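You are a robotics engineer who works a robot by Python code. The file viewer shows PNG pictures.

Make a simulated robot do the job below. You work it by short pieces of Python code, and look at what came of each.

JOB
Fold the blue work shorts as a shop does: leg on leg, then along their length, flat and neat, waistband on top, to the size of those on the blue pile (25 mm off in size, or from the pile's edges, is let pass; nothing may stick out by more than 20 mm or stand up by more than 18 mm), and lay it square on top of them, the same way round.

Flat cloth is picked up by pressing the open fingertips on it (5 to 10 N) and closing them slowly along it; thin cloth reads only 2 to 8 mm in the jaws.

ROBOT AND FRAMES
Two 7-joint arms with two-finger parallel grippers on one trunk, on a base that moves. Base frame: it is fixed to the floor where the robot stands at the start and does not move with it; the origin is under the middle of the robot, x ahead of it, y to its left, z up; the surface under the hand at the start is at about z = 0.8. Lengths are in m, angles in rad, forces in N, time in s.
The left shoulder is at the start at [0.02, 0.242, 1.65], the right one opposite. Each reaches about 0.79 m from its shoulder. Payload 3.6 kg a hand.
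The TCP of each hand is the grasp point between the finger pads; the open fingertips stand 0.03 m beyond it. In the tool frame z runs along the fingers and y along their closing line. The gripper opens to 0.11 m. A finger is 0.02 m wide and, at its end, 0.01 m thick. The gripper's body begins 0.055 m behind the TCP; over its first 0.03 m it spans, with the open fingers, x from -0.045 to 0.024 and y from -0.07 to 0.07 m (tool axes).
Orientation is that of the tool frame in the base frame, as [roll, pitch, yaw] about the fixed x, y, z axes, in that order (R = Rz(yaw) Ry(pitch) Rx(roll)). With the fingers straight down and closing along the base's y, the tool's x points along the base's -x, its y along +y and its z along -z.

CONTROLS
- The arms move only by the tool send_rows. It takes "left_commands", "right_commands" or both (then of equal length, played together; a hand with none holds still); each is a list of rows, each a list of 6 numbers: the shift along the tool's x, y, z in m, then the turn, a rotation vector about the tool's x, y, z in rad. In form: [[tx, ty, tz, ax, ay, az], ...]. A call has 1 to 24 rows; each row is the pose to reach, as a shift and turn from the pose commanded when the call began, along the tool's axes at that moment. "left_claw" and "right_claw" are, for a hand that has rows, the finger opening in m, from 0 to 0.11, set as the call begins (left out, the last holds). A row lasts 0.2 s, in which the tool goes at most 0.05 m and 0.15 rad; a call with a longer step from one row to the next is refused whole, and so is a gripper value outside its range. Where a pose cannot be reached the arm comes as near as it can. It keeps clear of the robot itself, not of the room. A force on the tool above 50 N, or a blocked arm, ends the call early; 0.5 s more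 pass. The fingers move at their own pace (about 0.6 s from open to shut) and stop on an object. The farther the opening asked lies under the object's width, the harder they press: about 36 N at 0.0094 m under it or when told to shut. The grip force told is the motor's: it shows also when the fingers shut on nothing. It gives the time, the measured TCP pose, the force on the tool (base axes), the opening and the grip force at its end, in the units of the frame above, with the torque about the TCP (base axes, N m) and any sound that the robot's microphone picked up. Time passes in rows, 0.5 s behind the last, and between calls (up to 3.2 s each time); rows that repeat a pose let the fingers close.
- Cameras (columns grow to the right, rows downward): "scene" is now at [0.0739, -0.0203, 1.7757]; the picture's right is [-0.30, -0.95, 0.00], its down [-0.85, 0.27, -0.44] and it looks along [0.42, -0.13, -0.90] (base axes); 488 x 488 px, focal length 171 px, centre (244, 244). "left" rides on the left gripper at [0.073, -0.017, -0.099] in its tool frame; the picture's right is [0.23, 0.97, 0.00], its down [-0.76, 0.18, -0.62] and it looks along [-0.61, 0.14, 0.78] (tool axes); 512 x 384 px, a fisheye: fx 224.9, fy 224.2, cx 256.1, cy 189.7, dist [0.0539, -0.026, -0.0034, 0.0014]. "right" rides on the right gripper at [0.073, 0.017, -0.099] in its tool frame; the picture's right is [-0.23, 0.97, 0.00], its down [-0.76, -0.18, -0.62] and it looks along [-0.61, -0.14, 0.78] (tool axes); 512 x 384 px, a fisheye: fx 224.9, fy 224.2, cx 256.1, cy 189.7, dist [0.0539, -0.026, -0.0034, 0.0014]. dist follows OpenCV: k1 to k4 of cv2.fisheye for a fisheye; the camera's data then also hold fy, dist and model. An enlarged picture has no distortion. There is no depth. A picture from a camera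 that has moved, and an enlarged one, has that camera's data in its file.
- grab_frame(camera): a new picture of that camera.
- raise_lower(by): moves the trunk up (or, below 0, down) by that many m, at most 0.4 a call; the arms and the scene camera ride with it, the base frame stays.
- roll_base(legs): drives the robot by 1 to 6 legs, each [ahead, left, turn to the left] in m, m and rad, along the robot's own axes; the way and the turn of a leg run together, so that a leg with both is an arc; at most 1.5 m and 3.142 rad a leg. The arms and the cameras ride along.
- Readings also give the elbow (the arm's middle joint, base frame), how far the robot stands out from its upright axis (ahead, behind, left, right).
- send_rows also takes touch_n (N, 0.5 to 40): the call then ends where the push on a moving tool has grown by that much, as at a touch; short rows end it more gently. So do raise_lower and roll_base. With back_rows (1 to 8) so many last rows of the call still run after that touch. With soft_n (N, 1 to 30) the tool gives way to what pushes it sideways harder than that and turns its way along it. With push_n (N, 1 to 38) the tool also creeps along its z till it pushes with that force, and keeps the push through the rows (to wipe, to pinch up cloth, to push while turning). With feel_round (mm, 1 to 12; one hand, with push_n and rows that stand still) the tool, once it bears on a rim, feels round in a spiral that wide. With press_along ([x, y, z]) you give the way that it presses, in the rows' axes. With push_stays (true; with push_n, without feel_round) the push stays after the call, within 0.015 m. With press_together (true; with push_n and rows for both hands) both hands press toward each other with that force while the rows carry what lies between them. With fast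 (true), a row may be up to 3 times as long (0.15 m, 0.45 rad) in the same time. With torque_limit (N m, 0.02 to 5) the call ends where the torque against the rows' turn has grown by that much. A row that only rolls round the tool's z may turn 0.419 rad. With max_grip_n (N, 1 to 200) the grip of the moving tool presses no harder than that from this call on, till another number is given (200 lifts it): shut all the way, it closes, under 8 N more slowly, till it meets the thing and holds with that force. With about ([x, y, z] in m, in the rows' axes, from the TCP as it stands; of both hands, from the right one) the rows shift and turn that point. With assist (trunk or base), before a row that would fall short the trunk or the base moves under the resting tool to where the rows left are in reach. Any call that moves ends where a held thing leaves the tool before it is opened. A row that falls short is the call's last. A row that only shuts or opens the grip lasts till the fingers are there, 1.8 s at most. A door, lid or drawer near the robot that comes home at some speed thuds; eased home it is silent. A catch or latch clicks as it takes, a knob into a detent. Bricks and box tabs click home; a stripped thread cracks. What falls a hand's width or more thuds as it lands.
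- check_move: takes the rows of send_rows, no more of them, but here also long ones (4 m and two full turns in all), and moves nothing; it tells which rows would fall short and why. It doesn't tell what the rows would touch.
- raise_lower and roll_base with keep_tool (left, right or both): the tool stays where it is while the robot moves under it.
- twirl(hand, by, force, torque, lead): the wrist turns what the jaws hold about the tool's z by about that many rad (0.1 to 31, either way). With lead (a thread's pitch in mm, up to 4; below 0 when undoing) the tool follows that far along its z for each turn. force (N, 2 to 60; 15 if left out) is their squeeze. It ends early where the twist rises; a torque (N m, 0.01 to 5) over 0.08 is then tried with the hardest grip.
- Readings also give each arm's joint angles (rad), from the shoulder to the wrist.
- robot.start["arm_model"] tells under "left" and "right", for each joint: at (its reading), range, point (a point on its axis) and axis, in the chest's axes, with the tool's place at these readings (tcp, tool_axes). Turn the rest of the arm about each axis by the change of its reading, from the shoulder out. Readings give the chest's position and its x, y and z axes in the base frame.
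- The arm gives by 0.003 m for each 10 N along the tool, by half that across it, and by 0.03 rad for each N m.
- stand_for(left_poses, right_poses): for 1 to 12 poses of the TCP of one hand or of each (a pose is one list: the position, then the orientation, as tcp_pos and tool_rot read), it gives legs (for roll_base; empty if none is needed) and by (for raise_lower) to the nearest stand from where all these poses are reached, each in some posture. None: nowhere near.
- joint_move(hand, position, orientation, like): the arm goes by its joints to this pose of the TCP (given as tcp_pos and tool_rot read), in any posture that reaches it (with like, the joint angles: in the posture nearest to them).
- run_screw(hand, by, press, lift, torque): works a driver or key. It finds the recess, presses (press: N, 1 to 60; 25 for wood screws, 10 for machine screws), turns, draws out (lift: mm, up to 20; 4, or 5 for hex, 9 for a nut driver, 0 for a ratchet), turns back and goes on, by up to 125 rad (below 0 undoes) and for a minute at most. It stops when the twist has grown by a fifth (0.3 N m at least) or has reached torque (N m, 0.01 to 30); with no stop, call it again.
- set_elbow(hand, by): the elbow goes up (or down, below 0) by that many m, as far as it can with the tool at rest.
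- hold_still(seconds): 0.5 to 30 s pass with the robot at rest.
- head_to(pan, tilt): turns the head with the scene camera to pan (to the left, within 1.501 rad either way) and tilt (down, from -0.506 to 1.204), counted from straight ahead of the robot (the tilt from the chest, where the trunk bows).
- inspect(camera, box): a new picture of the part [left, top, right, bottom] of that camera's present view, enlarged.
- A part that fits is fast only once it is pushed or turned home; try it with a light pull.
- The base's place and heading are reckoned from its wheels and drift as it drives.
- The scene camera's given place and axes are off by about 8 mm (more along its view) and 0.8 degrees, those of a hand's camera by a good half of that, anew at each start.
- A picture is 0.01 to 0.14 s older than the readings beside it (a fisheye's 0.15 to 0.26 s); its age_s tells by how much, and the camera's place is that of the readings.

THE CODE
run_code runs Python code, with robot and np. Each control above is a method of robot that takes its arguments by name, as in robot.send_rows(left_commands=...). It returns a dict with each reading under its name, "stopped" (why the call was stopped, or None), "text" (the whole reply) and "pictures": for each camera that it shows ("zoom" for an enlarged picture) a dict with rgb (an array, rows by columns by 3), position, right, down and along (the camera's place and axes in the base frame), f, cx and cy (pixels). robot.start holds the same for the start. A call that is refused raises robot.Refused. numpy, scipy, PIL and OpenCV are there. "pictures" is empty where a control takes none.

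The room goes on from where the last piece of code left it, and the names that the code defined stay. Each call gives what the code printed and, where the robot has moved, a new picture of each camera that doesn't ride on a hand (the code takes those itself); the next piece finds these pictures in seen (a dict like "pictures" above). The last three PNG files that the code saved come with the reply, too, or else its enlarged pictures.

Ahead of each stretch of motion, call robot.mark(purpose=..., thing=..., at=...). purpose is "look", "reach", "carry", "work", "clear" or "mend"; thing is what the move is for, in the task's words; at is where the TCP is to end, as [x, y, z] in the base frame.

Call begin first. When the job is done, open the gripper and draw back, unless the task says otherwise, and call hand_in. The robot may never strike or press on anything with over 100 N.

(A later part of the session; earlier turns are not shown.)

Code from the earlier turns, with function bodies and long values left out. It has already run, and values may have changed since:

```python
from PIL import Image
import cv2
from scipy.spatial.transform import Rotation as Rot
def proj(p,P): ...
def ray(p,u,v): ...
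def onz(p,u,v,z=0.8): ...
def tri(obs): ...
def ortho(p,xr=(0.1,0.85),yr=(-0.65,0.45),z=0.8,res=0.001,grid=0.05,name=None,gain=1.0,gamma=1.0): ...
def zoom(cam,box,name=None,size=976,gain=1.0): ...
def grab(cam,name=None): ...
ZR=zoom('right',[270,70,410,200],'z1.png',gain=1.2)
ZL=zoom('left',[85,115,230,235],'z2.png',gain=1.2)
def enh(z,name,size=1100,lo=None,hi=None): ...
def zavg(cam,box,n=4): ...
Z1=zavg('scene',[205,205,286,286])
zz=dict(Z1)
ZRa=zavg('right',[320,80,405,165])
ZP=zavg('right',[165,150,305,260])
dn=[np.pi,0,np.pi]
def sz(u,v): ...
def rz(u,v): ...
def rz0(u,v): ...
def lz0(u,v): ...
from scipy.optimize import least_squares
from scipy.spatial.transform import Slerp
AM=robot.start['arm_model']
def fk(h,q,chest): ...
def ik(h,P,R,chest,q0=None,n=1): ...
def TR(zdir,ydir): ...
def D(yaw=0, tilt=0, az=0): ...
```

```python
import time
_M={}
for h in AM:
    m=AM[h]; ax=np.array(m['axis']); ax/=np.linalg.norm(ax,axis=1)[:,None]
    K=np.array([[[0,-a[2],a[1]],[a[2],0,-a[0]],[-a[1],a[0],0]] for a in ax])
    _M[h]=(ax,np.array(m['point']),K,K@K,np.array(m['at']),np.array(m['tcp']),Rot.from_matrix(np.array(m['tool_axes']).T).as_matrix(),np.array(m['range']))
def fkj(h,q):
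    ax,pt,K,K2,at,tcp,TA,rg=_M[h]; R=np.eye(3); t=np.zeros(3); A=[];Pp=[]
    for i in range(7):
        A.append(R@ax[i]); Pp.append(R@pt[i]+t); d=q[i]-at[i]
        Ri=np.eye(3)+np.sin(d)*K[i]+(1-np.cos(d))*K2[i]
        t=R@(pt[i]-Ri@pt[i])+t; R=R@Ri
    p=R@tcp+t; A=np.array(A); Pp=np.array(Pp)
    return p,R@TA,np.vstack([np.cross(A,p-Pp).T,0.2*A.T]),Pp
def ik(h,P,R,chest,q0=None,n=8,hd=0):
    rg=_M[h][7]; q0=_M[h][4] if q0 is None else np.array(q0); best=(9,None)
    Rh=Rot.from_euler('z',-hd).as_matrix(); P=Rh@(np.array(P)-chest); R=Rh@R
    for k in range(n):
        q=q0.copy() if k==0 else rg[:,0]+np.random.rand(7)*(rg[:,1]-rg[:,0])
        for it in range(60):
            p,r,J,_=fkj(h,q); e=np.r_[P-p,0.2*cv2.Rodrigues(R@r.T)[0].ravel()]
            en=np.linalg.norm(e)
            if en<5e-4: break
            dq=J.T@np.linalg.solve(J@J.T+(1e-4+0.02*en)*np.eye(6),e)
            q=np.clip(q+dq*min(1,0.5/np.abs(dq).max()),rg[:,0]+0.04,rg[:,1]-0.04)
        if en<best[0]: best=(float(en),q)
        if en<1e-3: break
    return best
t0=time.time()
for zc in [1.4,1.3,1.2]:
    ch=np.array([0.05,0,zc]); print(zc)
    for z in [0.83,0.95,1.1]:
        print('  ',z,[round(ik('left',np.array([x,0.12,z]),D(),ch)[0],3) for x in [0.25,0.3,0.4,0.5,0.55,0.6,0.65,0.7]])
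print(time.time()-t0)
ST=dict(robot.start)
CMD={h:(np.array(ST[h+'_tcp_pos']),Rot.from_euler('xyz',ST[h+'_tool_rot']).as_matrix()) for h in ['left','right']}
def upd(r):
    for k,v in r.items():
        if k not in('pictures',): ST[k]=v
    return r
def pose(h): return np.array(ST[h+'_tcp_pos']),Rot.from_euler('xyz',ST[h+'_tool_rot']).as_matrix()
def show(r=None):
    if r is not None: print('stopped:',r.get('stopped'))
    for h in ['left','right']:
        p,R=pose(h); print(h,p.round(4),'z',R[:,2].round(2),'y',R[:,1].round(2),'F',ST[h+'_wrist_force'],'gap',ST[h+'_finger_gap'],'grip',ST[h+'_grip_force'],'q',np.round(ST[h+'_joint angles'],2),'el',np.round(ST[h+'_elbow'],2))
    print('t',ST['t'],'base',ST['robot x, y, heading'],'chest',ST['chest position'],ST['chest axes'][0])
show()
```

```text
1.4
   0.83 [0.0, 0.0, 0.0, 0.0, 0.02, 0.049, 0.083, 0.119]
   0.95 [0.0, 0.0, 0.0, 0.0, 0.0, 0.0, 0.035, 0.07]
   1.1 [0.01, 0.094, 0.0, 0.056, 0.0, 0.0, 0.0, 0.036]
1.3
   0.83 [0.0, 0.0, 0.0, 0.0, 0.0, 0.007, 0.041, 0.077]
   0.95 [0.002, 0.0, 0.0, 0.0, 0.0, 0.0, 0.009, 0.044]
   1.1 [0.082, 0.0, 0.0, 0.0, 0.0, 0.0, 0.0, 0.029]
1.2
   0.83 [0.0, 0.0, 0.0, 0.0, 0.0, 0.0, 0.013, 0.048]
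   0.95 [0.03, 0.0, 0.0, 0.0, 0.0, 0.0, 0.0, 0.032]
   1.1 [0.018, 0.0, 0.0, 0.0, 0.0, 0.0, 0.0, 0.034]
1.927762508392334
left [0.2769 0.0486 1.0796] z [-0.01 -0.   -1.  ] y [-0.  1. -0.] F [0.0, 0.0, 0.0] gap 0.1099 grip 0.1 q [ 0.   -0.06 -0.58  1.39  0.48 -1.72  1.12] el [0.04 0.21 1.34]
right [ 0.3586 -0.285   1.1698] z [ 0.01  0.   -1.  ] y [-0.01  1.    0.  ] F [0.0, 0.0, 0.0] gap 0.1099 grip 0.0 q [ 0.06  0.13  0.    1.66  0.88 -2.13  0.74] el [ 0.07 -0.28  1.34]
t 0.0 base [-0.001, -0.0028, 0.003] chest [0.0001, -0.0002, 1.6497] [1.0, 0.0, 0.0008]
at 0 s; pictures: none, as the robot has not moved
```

```python
robot.mark(purpose='reach',thing='blue work shorts',at=[0.5,0.0,0.97])
r=upd(robot.raise_lower(by=-0.11)); show(r)
r=upd(robot.raise_lower(by=-0.25,keep_tool='both')); show(r); print(r['text'])
S=grab('scene'); 
def box_at(p,P,half):
    u,v=proj(p,P); return [u-half,v-half,u+half,v+half]
Z1=zavg('scene',box_at(S,[0.54,-0.1,0.83],48)); enh(Z1,'z1.png')
```

```text
stopped: None
left [0.2769 0.0488 0.97  ] z [-0.01 -0.   -1.  ] y [-0.  1. -0.] F [-0.2, -0.1, 0.1] gap 0.1099 grip 0.1 q [ 0.   -0.06 -0.58  1.4   0.48 -1.73  1.12] el [0.05 0.21 1.23]
right [ 0.3583 -0.2847  1.0603] z [ 0.01  0.   -1.  ] y [-0.  1.  0.] F [-0.1, 0.0, 0.2] gap 0.1099 grip 0.0 q [ 0.08 -0.03  0.17  1.67  0.71 -2.15  0.57] el [ 0.07 -0.24  1.23]
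t 1.9 base [-0.001, -0.0028, 0.003] chest [0.0011, 0.0001, 1.5398] [1.0, 0.0, -0.0029]
stopped: None
left [0.277  0.0487 0.9699] z [-0.01 -0.   -1.  ] y [-0.  1. -0.] F [0.3, -0.1, 0.0] gap 0.1099 grip 0.1 q [-0.01 -0.06 -0.57  1.43  0.49 -1.76  1.13] el [0.04 0.21 1.22]
right [ 0.3587 -0.2847  1.0597] z [ 0.01  0.   -1.  ] y [-0.  1.  0.] F [-0.2, -0.2, 0.2] gap 0.1099 grip 0.1 q [ 0.08 -0.05  0.18  1.7   0.71 -2.19  0.58] el [ 0.07 -0.23  1.22]
t 2.7 base [-0.001, -0.0028, 0.003] chest [0.0017, -0.0002, 1.5319] [1.0, 0.0, -0.0035]
t: 2.7
left_tcp_pos: [0.277, 0.0487, 0.9699]
left_tool_rot: [-3.138, -0.009, -3.137]
left_wrist_force: [0.3, -0.1, 0.0]
left_moment: [0.01, 0.04, 0.0]
left_finger_gap: 0.1099
left_grip_force: 0.1
left_joint angles: [-0.007, -0.065, -0.571, 1.431, 0.49, -1.763, 1.129]
left_elbow: [0.0418, 0.2061, 1.2221]
left hand out of reach, approached as far as the arm can: row 1
right_tcp_pos: [0.3587, -0.2847, 1.0597]
right_tool_rot: [3.138, 0.007, -3.138]
right_wrist_force: [-0.2, -0.2, 0.2]
right_moment: [0.03, -0.03, 0.01]
right_finger_gap: 0.1099
right_grip_force: 0.1
right_joint angles: [0.08, -0.047, 0.183, 1.696, 0.714, -2.19, 0.576]
right_elbow: [0.0739, -0.232, 1.223]
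trunk travel left (down, up): [-0.643, 0.12]
robot x, y, heading: [-0.001, -0.0028, 0.003]
stands out: [0.41, 0.27, 0.3, 0.36]
chest position: [0.0017, -0.0002, 1.5319]
chest axes: [[1.0, 0.0, -0.0035], [0.0, 1.0, 0.0], [0.0035, 0.0, 1.0]]
head pan, tilt: [-0.305, 1.11]
at 3 s; pictures: scene, z1.png
```

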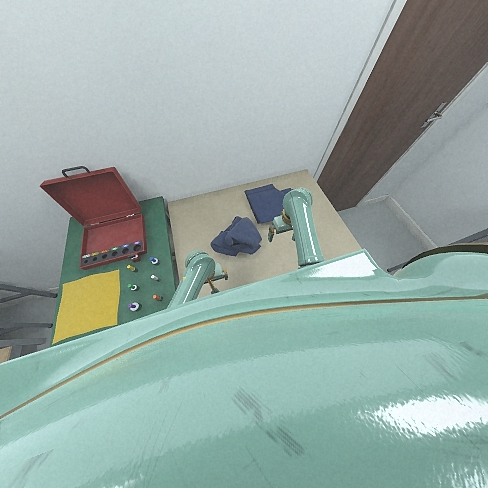

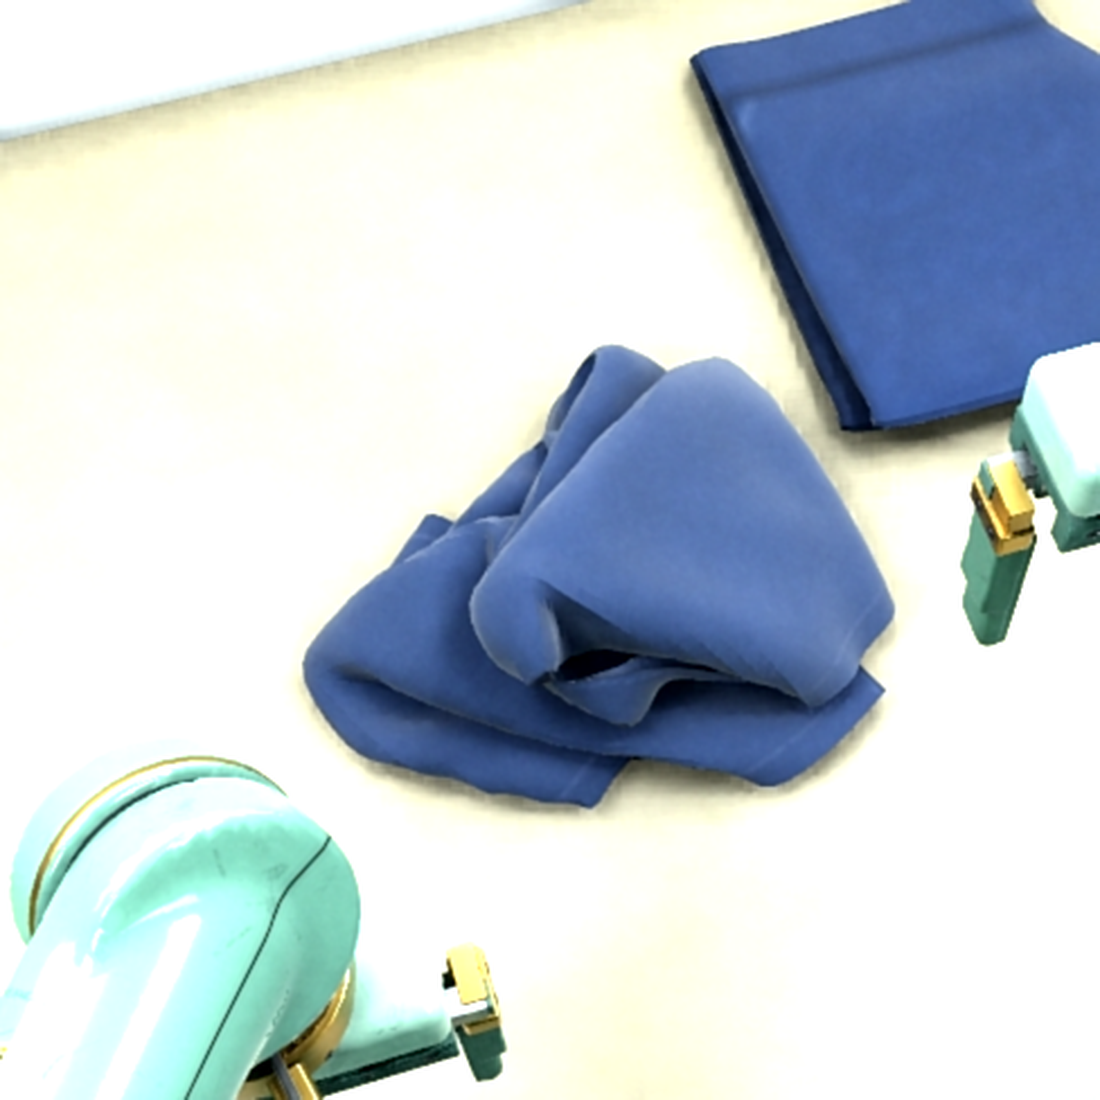

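```python
from scipy.interpolate import PchipInterpolator
def path(start,wps,n=None,vmax=0.045,wmax=0.135,ease=True):
    """start=(p,R); wps=[(p,R or None),...] -> list of (p,R) along a smooth curve"""
    Ps=[np.array(start[0],float)]; Rs=[start[1]]
    for w in wps:
        Ps.append(np.array(w[0],float)); Rs.append(Rs[-1] if w[1] is None else w[1])
    Ps=np.array(Ps)
    seg=[max(np.linalg.norm(Ps[i+1]-Ps[i])/vmax,np.linalg.norm(Rot.from_matrix(Rs[i].T@Rs[i+1]).as_rotvec())/wmax,1e-3) for i in range(len(wps))]
    s=np.r_[0,np.cumsum(seg)]
    f=PchipInterpolator(s,Ps) if len(wps)>1 else (lambda t: Ps[0]+np.outer(np.atleast_1d(t)/s[-1],Ps[1]-Ps[0]))
    sl=Slerp(s,Rot.from_matrix(np.array(Rs)))
    N=n or max(1,int(np.ceil(s[-1])))
    while True:
        w=np.ones(N)
        if ease and N>=4: w[0]=0.6; w[-1]=0.5
        t=np.minimum(np.cumsum(w)/w.sum()*s[-1],s[-1])
        P=f(t); Rr=sl(t).as_matrix()
        dp=np.linalg.norm(np.diff(np.vstack([Ps[0],P]),axis=0),axis=1).max()
        RR=[Rs[0]]+list(Rr); dr=max(np.linalg.norm(Rot.from_matrix(RR[i].T@RR[i+1]).as_rotvec()) for i in range(N))
        if n or (dp<=vmax*1.06 and dr<=wmax*1.06): break
        N+=1
    return list(zip(P,Rr))
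def rows(start,pl):
    p0,R0=start
    return [[float(v) for v in np.r_[R0.T@(p-p0),Rot.from_matrix(R0.T@R).as_rotvec()]] for p,R in pl]
def plan(left=None,right=None,**kw):
    W={h:w for h,w in (('left',left),('right',right)) if w}
    pl={h:path(pose(h),w,**kw) for h,w in W.items()}
    N=max(len(v) for v in pl.values())
    kw2=dict(kw); kw2['n']=N
    return {h:path(pose(h),w,**kw2) for h,w in W.items()}
def chk(left=None,right=None,**kw):
    pl=plan(left,right,**kw); N=len(next(iter(pl.values())))
    idx=list(range(N)) if N<=24 else list(np.round(np.linspace(0,N-1,24)).astype(int))
    a={h+'_commands':rows(pose(h),[v[i] for i in idx]) for h,v in pl.items()}
    r=robot.check_move(**a); print(N,'rows:',r['text']); return r
def play(pl,lc=None,rc=None,hold=0,quiet=False,**opt):
    pl={h:list(v)+[v[-1]]*hold for h,v in pl.items()}
    N=len(next(iter(pl.values()))); i=0; base={h:pose(h) for h in pl}
    nchunk=int(np.ceil(N/24)); size=int(np.ceil(N/nchunk))
    while i<N:
        a={h+'_commands':rows(base[h],v[i:i+size]) for h,v in pl.items()}
        if i==0:
            if lc is not None: a['left_claw']=lc
            if rc is not None: a['right_claw']=rc
        r=upd(robot.send_rows(**a,**opt))
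        ex=[l for l in r['text'].split('\n') if not any(l.startswith(k) for k in ['t:','left_','right_','trunk tr','robot x','stands','chest','head'])]
        if ex: print('  >>',ex)
        if r['stopped'] or any('out of reach' in l for l in ex): break
        base={h:pose(h) for h in pl}; i+=size
    if not quiet: show(r)
    return r
def go(left=None,right=None,lc=None,rc=None,hold=0,vmax=0.045,wmax=0.135,n=None,ease=True,quiet=False,**opt):
    return play(plan(left,right,vmax=vmax,wmax=wmax,n=n,ease=ease),lc,rc,hold,quiet,**opt)
chk(left=[([0.46,0.10,1.22],D(0,15))])
chk(left=[([0.46,0.10,1.22],D(0,0))])
chk(left=[([0.40,0.18,1.05],D(0,0))])
chk(left=[([0.50,0.05,1.22],D(0,20))],right=[([0.42,-0.36,1.27],D(0,20))])
chk(left=[([0.60,-0.04,0.84],D(0,20))])
```

```text
8 rows: every row is in reach
8 rows: every row is in reach
6 rows: every row is in reach
8 rows: every row is in reach
9 rows: left hand would fall short: row 4, 5, 6, 7, 8, 9 (row 4: the arm is stretched; short by 0.013 m and 0.017 rad; the last pose is in reach with the trunk moved by -0.4 m; with assist the robot looks for a place from which the rows are in reach)
at 3 s; pictures: scene
```

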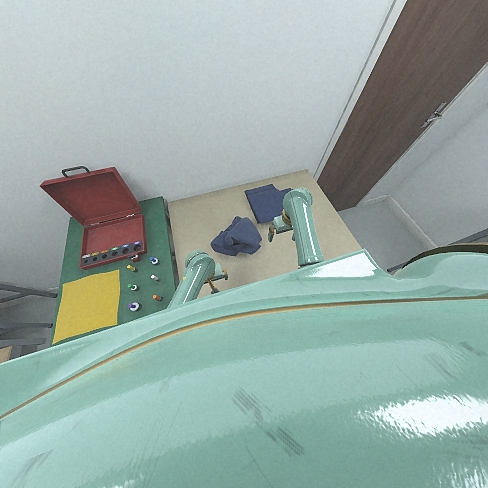

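```python
robot.mark(purpose='reach',thing='blue work shorts',at=[0.54,0.0,0.99])
go(left=[([0.50,0.10,1.24],D(0,5))],right=[([0.38,-0.33,1.27],D(0,15))])
r=upd(robot.roll_base(legs=[[0.04,-0.10,0]])); show(r)
r=upd(robot.raise_lower(by=-0.25)); show(r); print(ST['stands out'])
L1=grab('left','l.png'); R1=grab('right','r.png'); S=grab('scene')
ZL1=zavg('left',box_at(L1,[0.59,-0.08,0.82],70)); enh(ZL1,'z1.png')
```

```text
>> ["left joints allow a turn about the tool's z of: [4.538, -0.349]", "right joints allow a turn about the tool's z of: [1.571, -4.538]"]
stopped: None
left [0.4997 0.0992 1.24  ] z [ 0.09  0.   -1.  ] y [0. 1. 0.] F [-0.4, 0.1, -0.1] gap 0.1099 grip 0.1 q [ 0.65 -0.26 -0.15  1.42  1.01 -2.71  1.36] el [0.23 0.16 1.31]
right [ 0.3802 -0.3311  1.2697] z [ 0.26  0.   -0.97] y [-0.  1.  0.] F [-0.1, -0.4, 0.0] gap 0.1099 grip 0.0 q [ 0.32  0.94 -0.31  2.18  1.69 -2.18  1.43] el [ 0.11 -0.49  1.36]
t 6.2 base [-0.001, -0.0028, 0.003] chest [0.0015, -0.0006, 1.5301] [1.0, 0.0, -0.0036]
stopped: None
left [ 0.5403 -0.0039  1.2398] z [ 0.09  0.01 -1.  ] y [-0.    1.    0.01] F [-0.4, -0.5, -0.1] gap 0.1099 grip 0.1 q [ 0.65 -0.26 -0.15  1.42  1.01 -2.71  1.36] el [0.27 0.06 1.31]
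right [ 0.4206 -0.4336  1.269 ] z [ 0.26  0.   -0.97] y [-0.  1.  0.] F [0.3, 0.0, 0.4] gap 0.1099 grip 0.0 q [ 0.33  0.94 -0.31  2.18  1.7  -2.18  1.43] el [ 0.15 -0.59  1.36]
t 7.8 base [0.0405, -0.0985, -0.001] chest [0.0425, -0.1038, 1.53] [1.0, -0.0004, -0.0043]
stopped: None
left [ 0.5402 -0.0016  0.9844] z [ 0.08  0.01 -1.  ] y [0.   1.   0.01] F [-0.8, -0.2, -0.2] gap 0.1099 grip 0.1 q [ 0.64 -0.3  -0.13  1.54  1.05 -2.84  1.43] el [0.27 0.04 1.04]
right [ 0.4198 -0.4315  1.0202] z [ 0.26  0.   -0.97] y [-0.  1.  0.] F [0.0, -0.1, 0.4] gap 0.1099 grip 0.1 q [ 0.65  1.27 -0.75  2.27  1.62 -1.75  1.42] el [ 0.16 -0.64  1.2 ]
t 11.4 base [0.0403, -0.0981, -0.001] chest [0.0673, -0.1009, 1.2808] [0.9971, -0.0002, -0.0765]
[0.54, 0.31, 0.31, 0.61]
at 11 s; pictures: scene, l.png, r.png, z1.png
```

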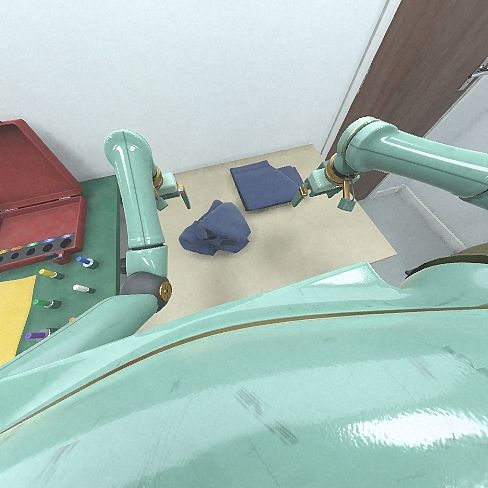

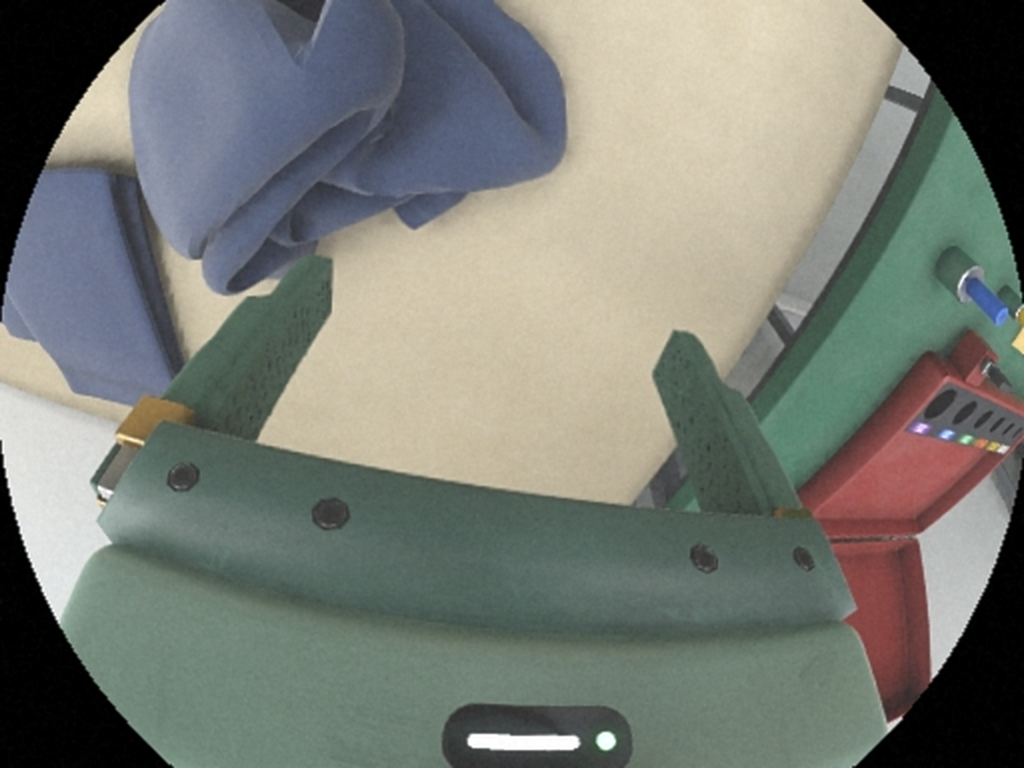

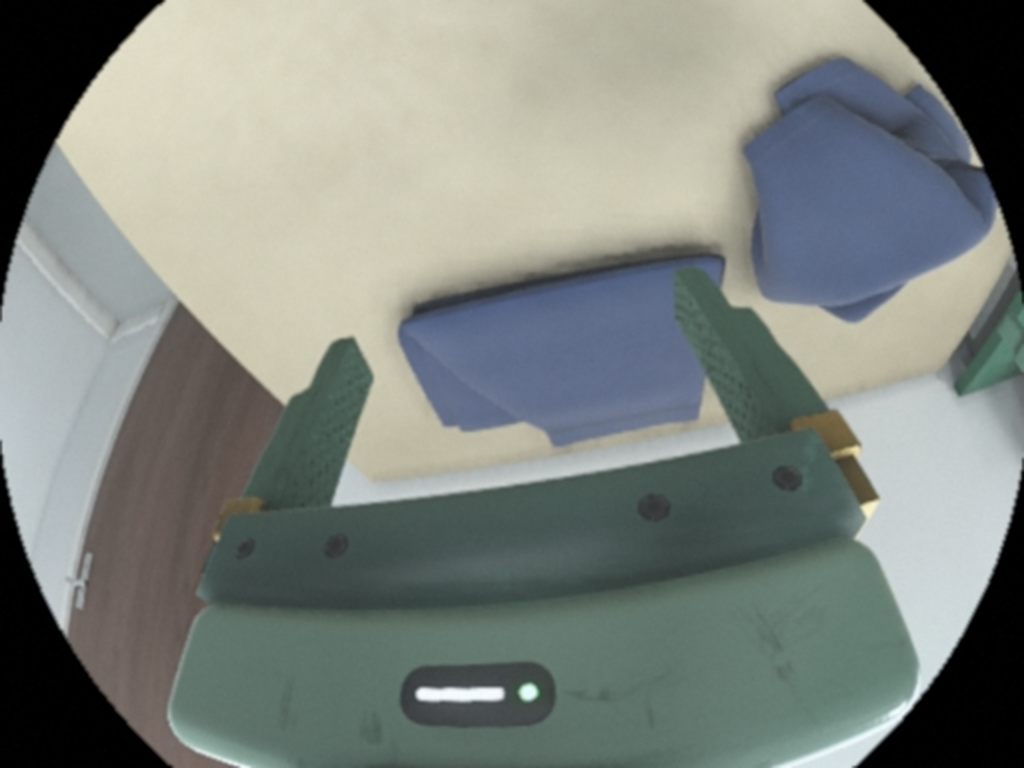

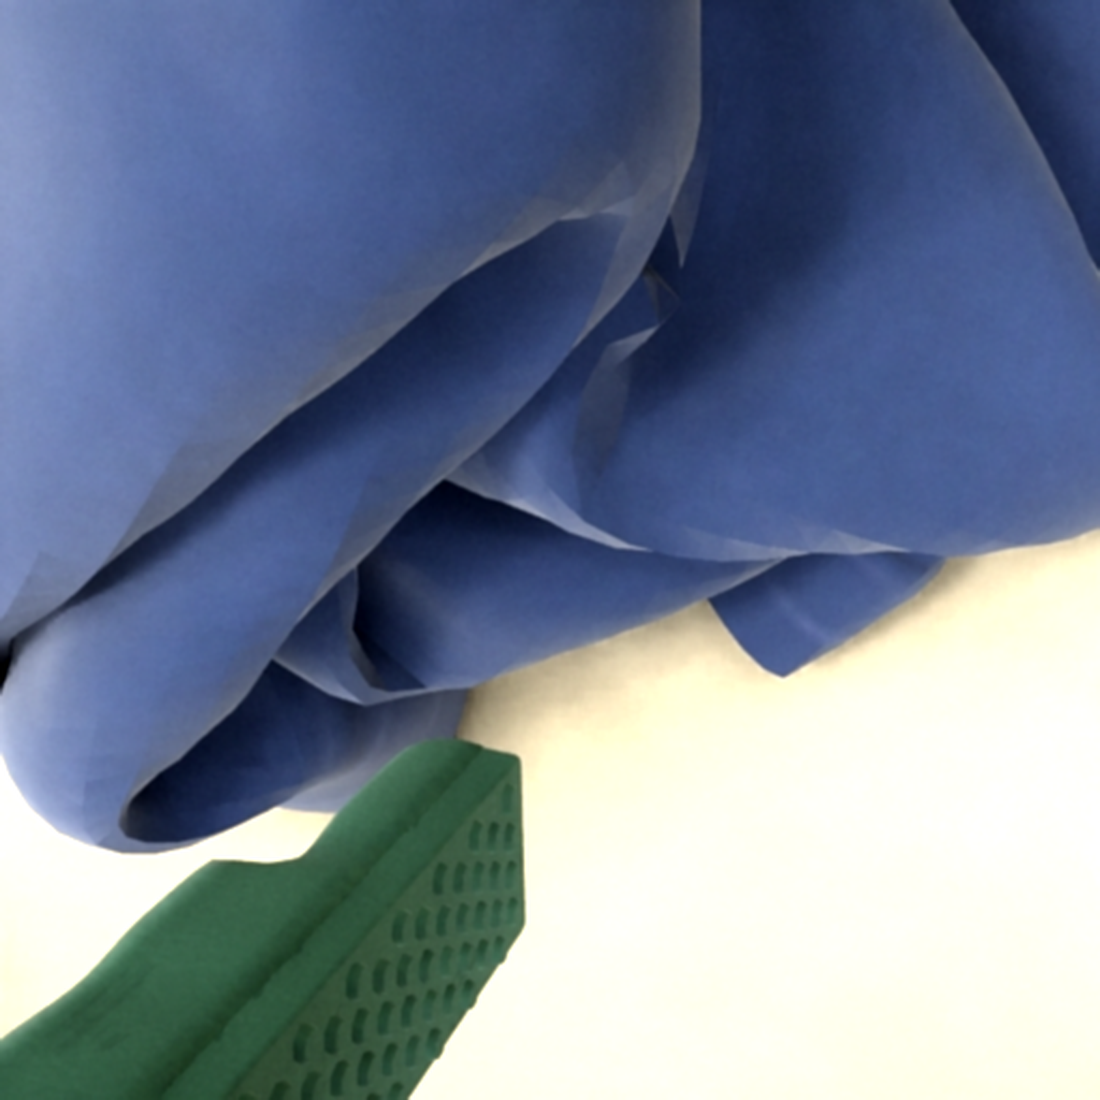

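```python
ZP=zavg('scene',box_at(S,[0.70,-0.42,0.82],45)); enh(ZP,'z1.png')
ZH=zavg('scene',box_at(S,[0.53,-0.11,0.83],42)); enh(ZH,'z2.png')
ZL2=zavg('left',[70,60,180,170]); enh(ZL2,'z3.png')
```

```text
at 11 s; pictures: z1.png, z2.png, z3.png
```

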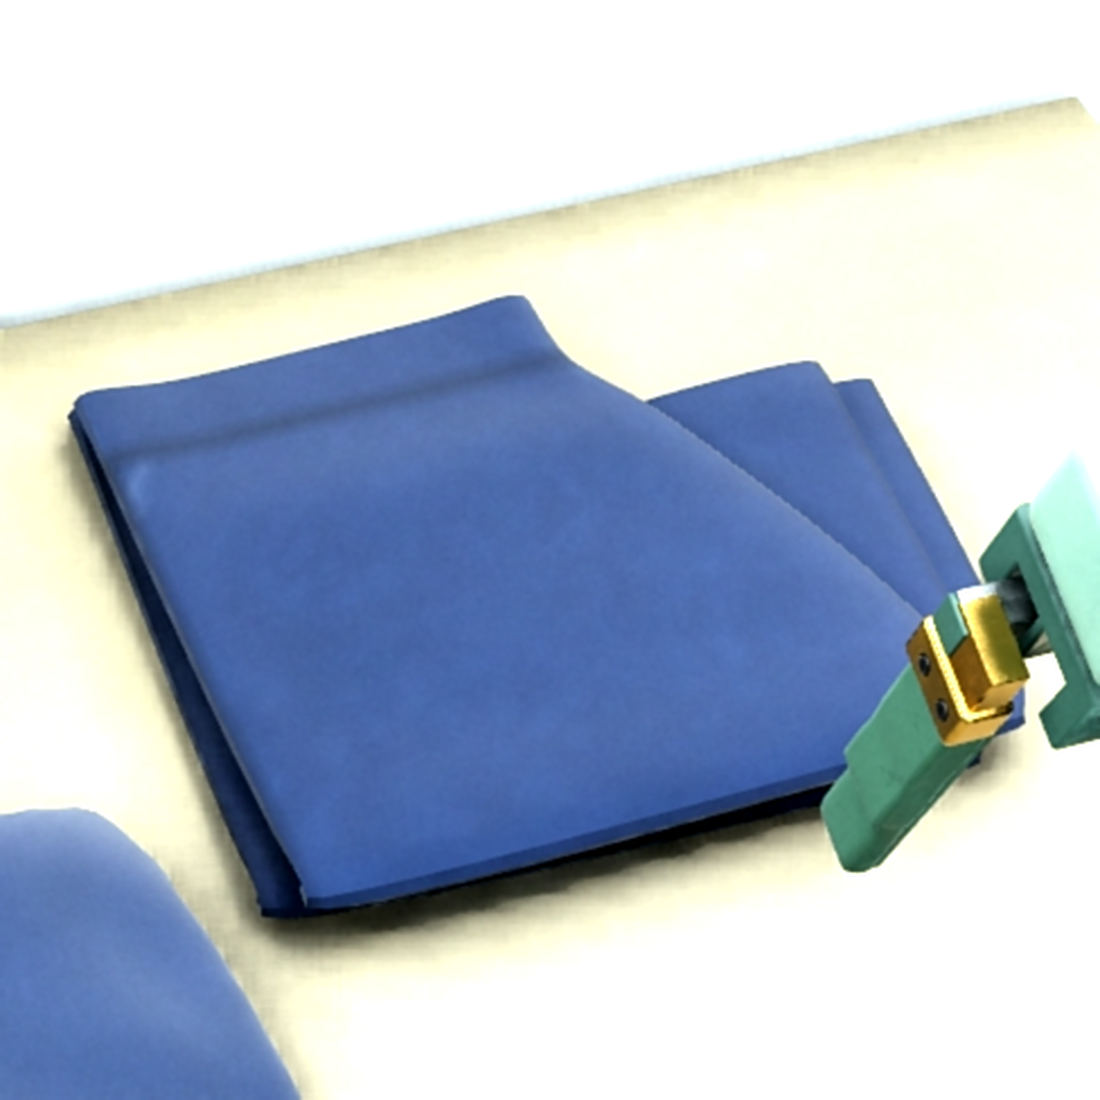

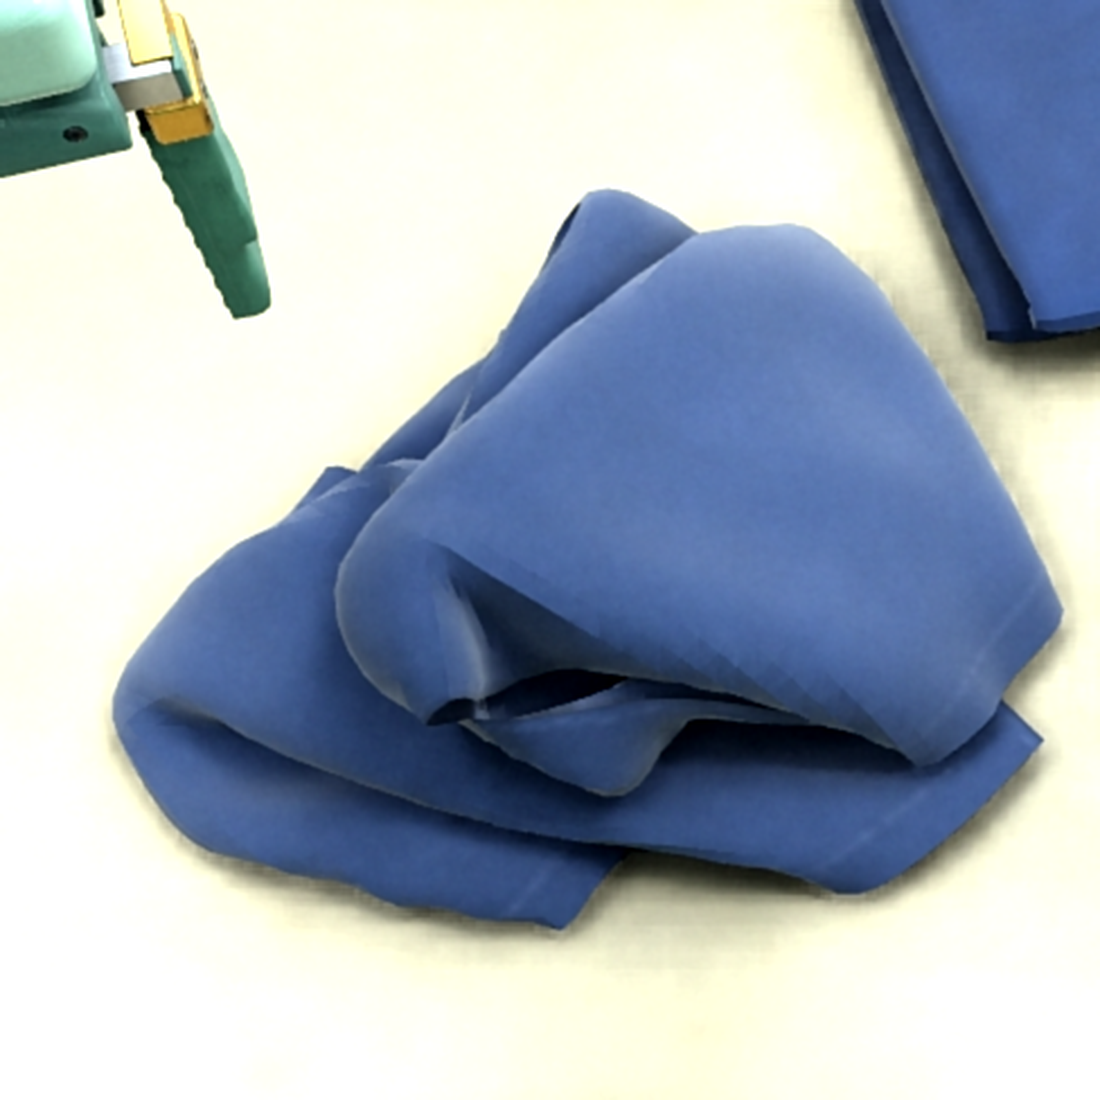

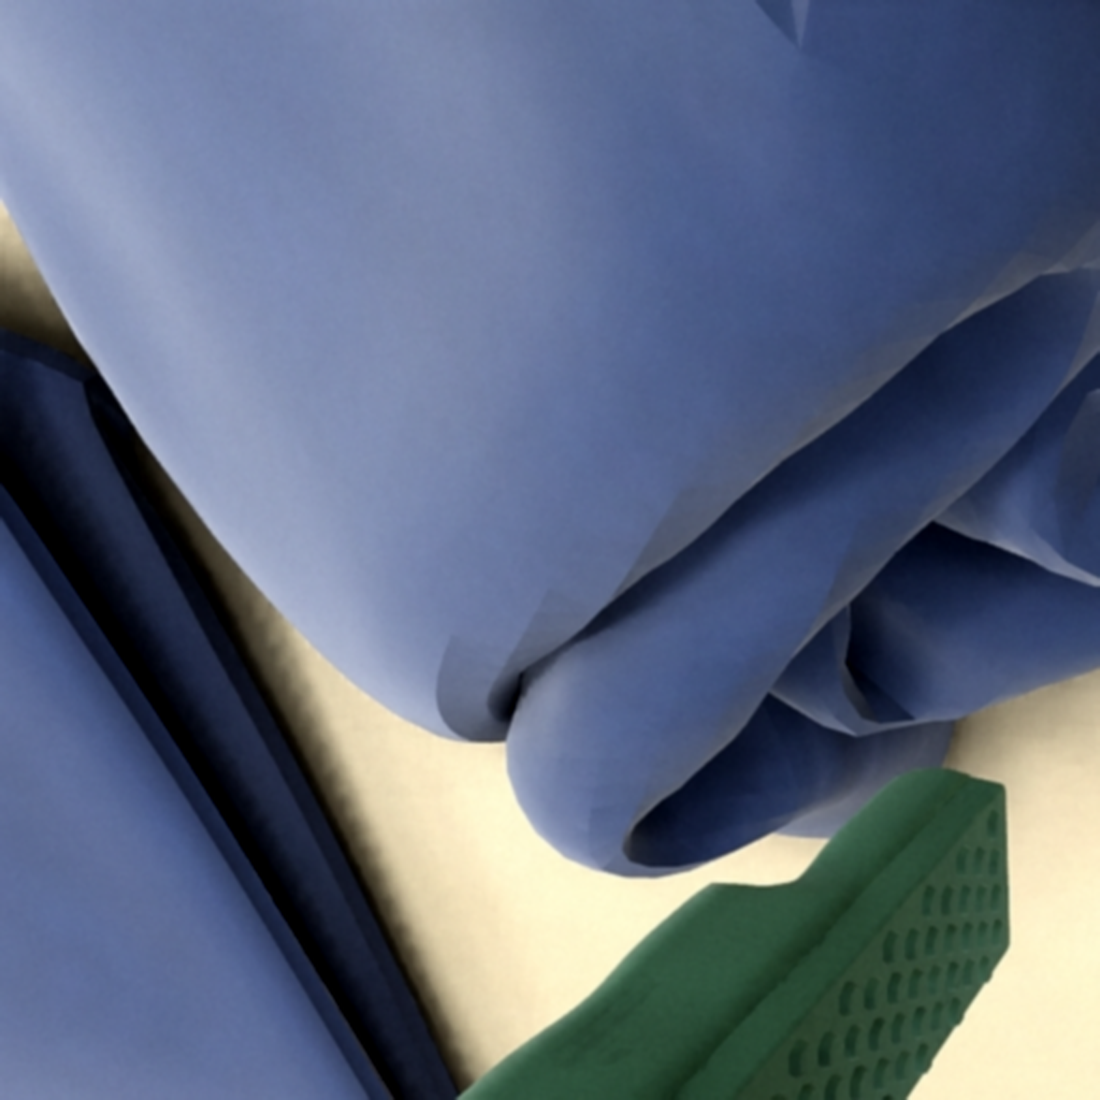

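```python
def zp(z,u,v,size=1100): 
    k=z['rgb'].shape[1]/size; return (z,u*k,v*k)
print('d',tri([zp(ZL1,785,677),zp(ZH,328,467)]), onz(*zp(ZL1,785,677),0.803), onz(*zp(ZH,328,467),0.803))
print('d side',onz(*zp(ZL1,945,565),0.803),onz(*zp(ZL1,710,600),0.803))
print('edge above', tri([zp(ZL1,450,470),zp(ZH,395,462)]))
ortho(ZL1,xr=(0.5,0.7),yr=(-0.17,0.05),z=0.803,res=0.00025,grid=0.02,name='o1.png')
ortho(ZP,xr=(0.52,0.92),yr=(-0.65,-0.2),z=0.825,res=0.0005,grid=0.05,name='o2.png')
ZPr=zavg('right',[190,110,375,235]); ortho(ZPr,xr=(0.52,0.92),yr=(-0.65,-0.2),z=0.825,res=0.0005,grid=0.05,name='o3.png')
```

```text
d (array([ 0.57510715, -0.05208266,  0.83995279]), [0.0009, 0.0009]) [ 0.59410167 -0.05788369  0.803     ] [ 0.60194086 -0.04697774  0.803     ]
d side [ 0.5625376  -0.02774133  0.803     ] [ 0.58095866 -0.07443437  0.803     ]
edge above (array([ 0.51978635, -0.07972418,  0.91344289]), [0.0042, 0.0042])
at 11 s; pictures: o1.png, o2.png, o3.png
```

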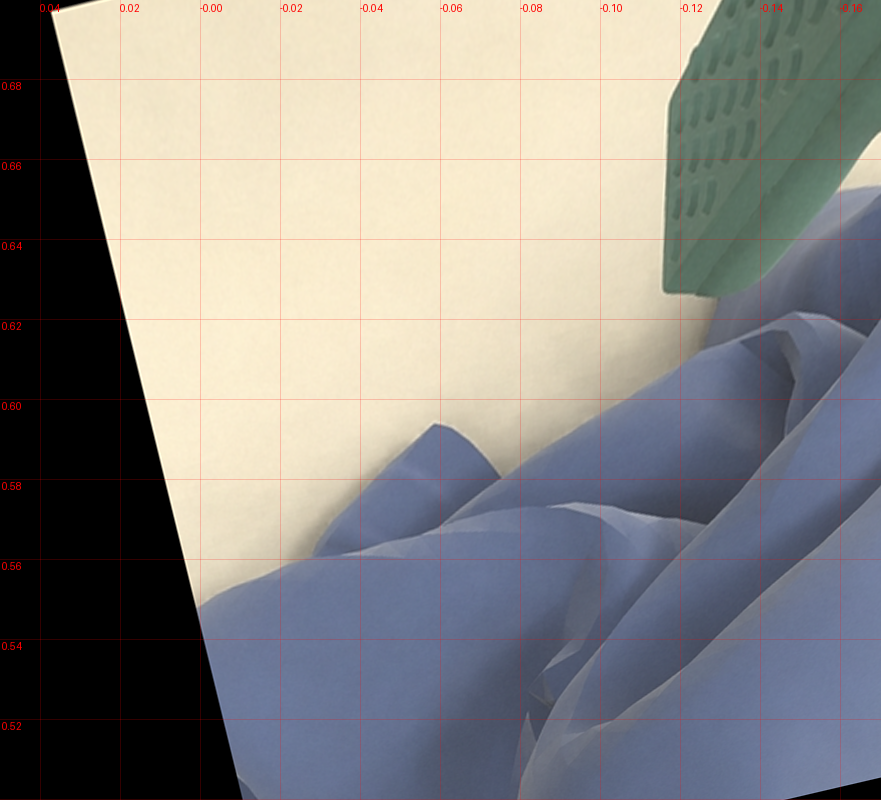

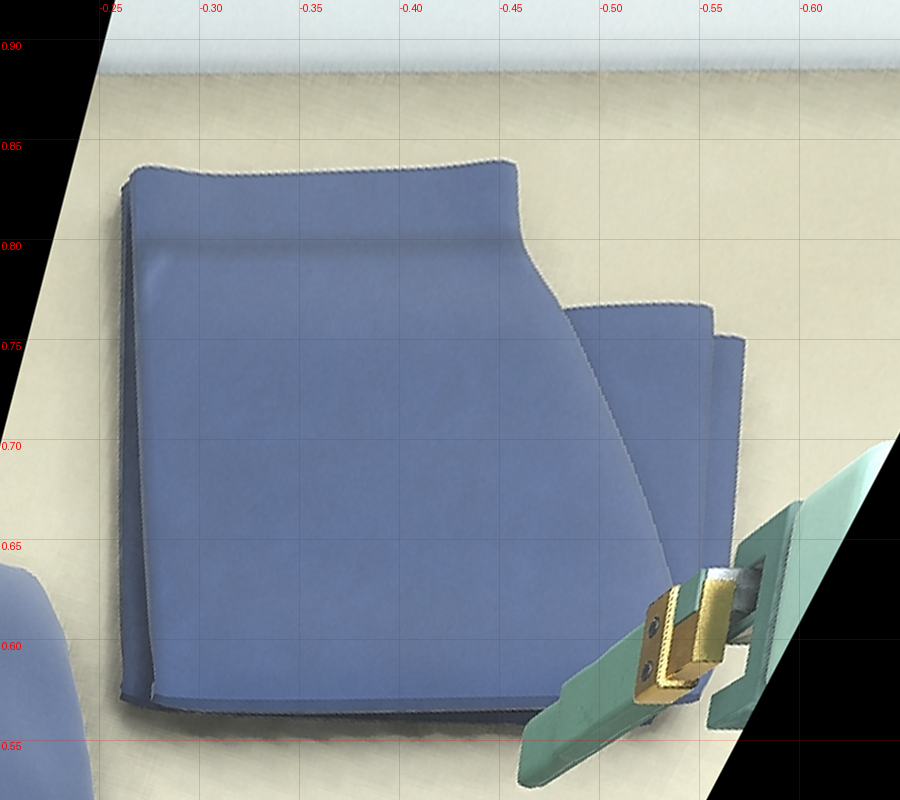

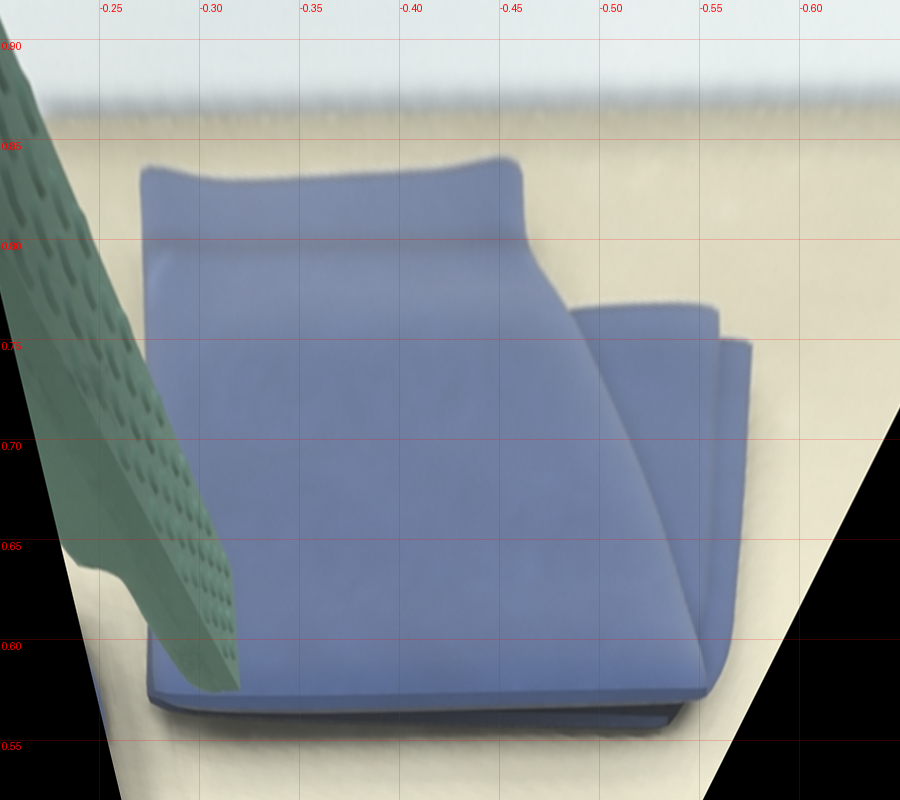

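```python
def eul(R): return [float(v) for v in Rot.from_matrix(R).as_euler('xyz')]
def sf(L=None,R=None):
    a={}
    if L: a['left_poses']=[[float(v) for v in p]+eul(r) for p,r in L]
    if R: a['right_poses']=[[float(v) for v in p]+eul(r) for p,r in R]
    r=robot.stand_for(**a); return r['legs'],r['by']
for x in [0.65,0.7,0.75,0.8]:
    print(x,sf(L=[([x,0.1,0.83],D())]),sf(L=[([x,0.1,0.83],D(0,30))]))
print('far pile',sf(L=[([0.82,-0.3,0.86],D(0,50))],R=[([0.82,-0.44,0.86],D(0,50))]))
for yaw in [32,15,0]:
    chk(left=[([0.576,-0.052,0.89],D(yaw,0)),([0.576,-0.052,0.828],None)])
chk(left=[([0.576,-0.052,0.89],D(32,10,-20)),([0.576,-0.052,0.828],None)])
```

```text
0.65 ([], -0.3) ([], -0.1)
0.7 ([[0.075, 0.0, 0.0], [0.0, 0.0, -0.262]], -0.1) ([], -0.2)
0.75 ([[0.075, 0.0, 0.0], [0.0, 0.0, -0.524]], -0.1) ([], -0.3)
0.8 ([[0.075, 0.0, 0.0], [0.0, 0.0, -0.524]], -0.1) ([[0.0, 0.0, -0.524]], -0.2)
far pile ([[0.075, -0.225, 0.0]], -0.1)
7 rows: every row is in reach
5 rows: every row is in reach
5 rows: every row is in reach
7 rows: every row is in reach
at 11 s; pictures: scene
```

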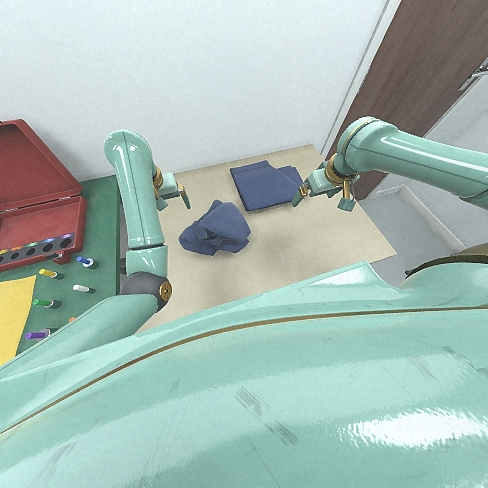

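```python
robot.mark(purpose='reach',thing='corner of the blue work shorts',at=[0.577,-0.052,0.83])
go(left=[([0.575,-0.045,0.93],D(24,0)),([0.579,-0.051,0.875],D(32,0))],lc=0.05)
L2=grab('left','l.png')
ZL3=zavg('left',box_at(L2,[0.578,-0.052,0.81],75)); enh(ZL3,'z1.png')
ortho(ZL3,xr=(0.5,0.7),yr=(-0.17,0.05),z=0.803,res=0.00025,grid=0.02,name='o1.png')
```

```text
>> ["left joints allow a turn about the tool's z of: [4.712, -1.571]"]
stopped: None
left [ 0.5788 -0.0511  0.8743] z [-0.01 -0.   -1.  ] y [-0.53  0.85  0.  ] F [-0.3, -0.4, -0.1] gap 0.0497 grip 0.0 q [ 0.82 -0.22 -0.35  0.87  0.75 -2.01  1.63] el [0.31 0.06 1.07]
right [ 0.4201 -0.4313  1.0197] z [ 0.26  0.   -0.97] y [-0.  1.  0.] F [0.2, -0.4, 0.1] gap 0.1099 grip 0.2 q [ 0.66  1.27 -0.75  2.27  1.63 -1.75  1.42] el [ 0.17 -0.63  1.2 ]
t 13.2 base [0.0403, -0.0981, -0.001] chest [0.068, -0.1013, 1.2798] [0.997, -0.0002, -0.0773]
at 13 s; pictures: scene, l.png, z1.png, o1.png
```

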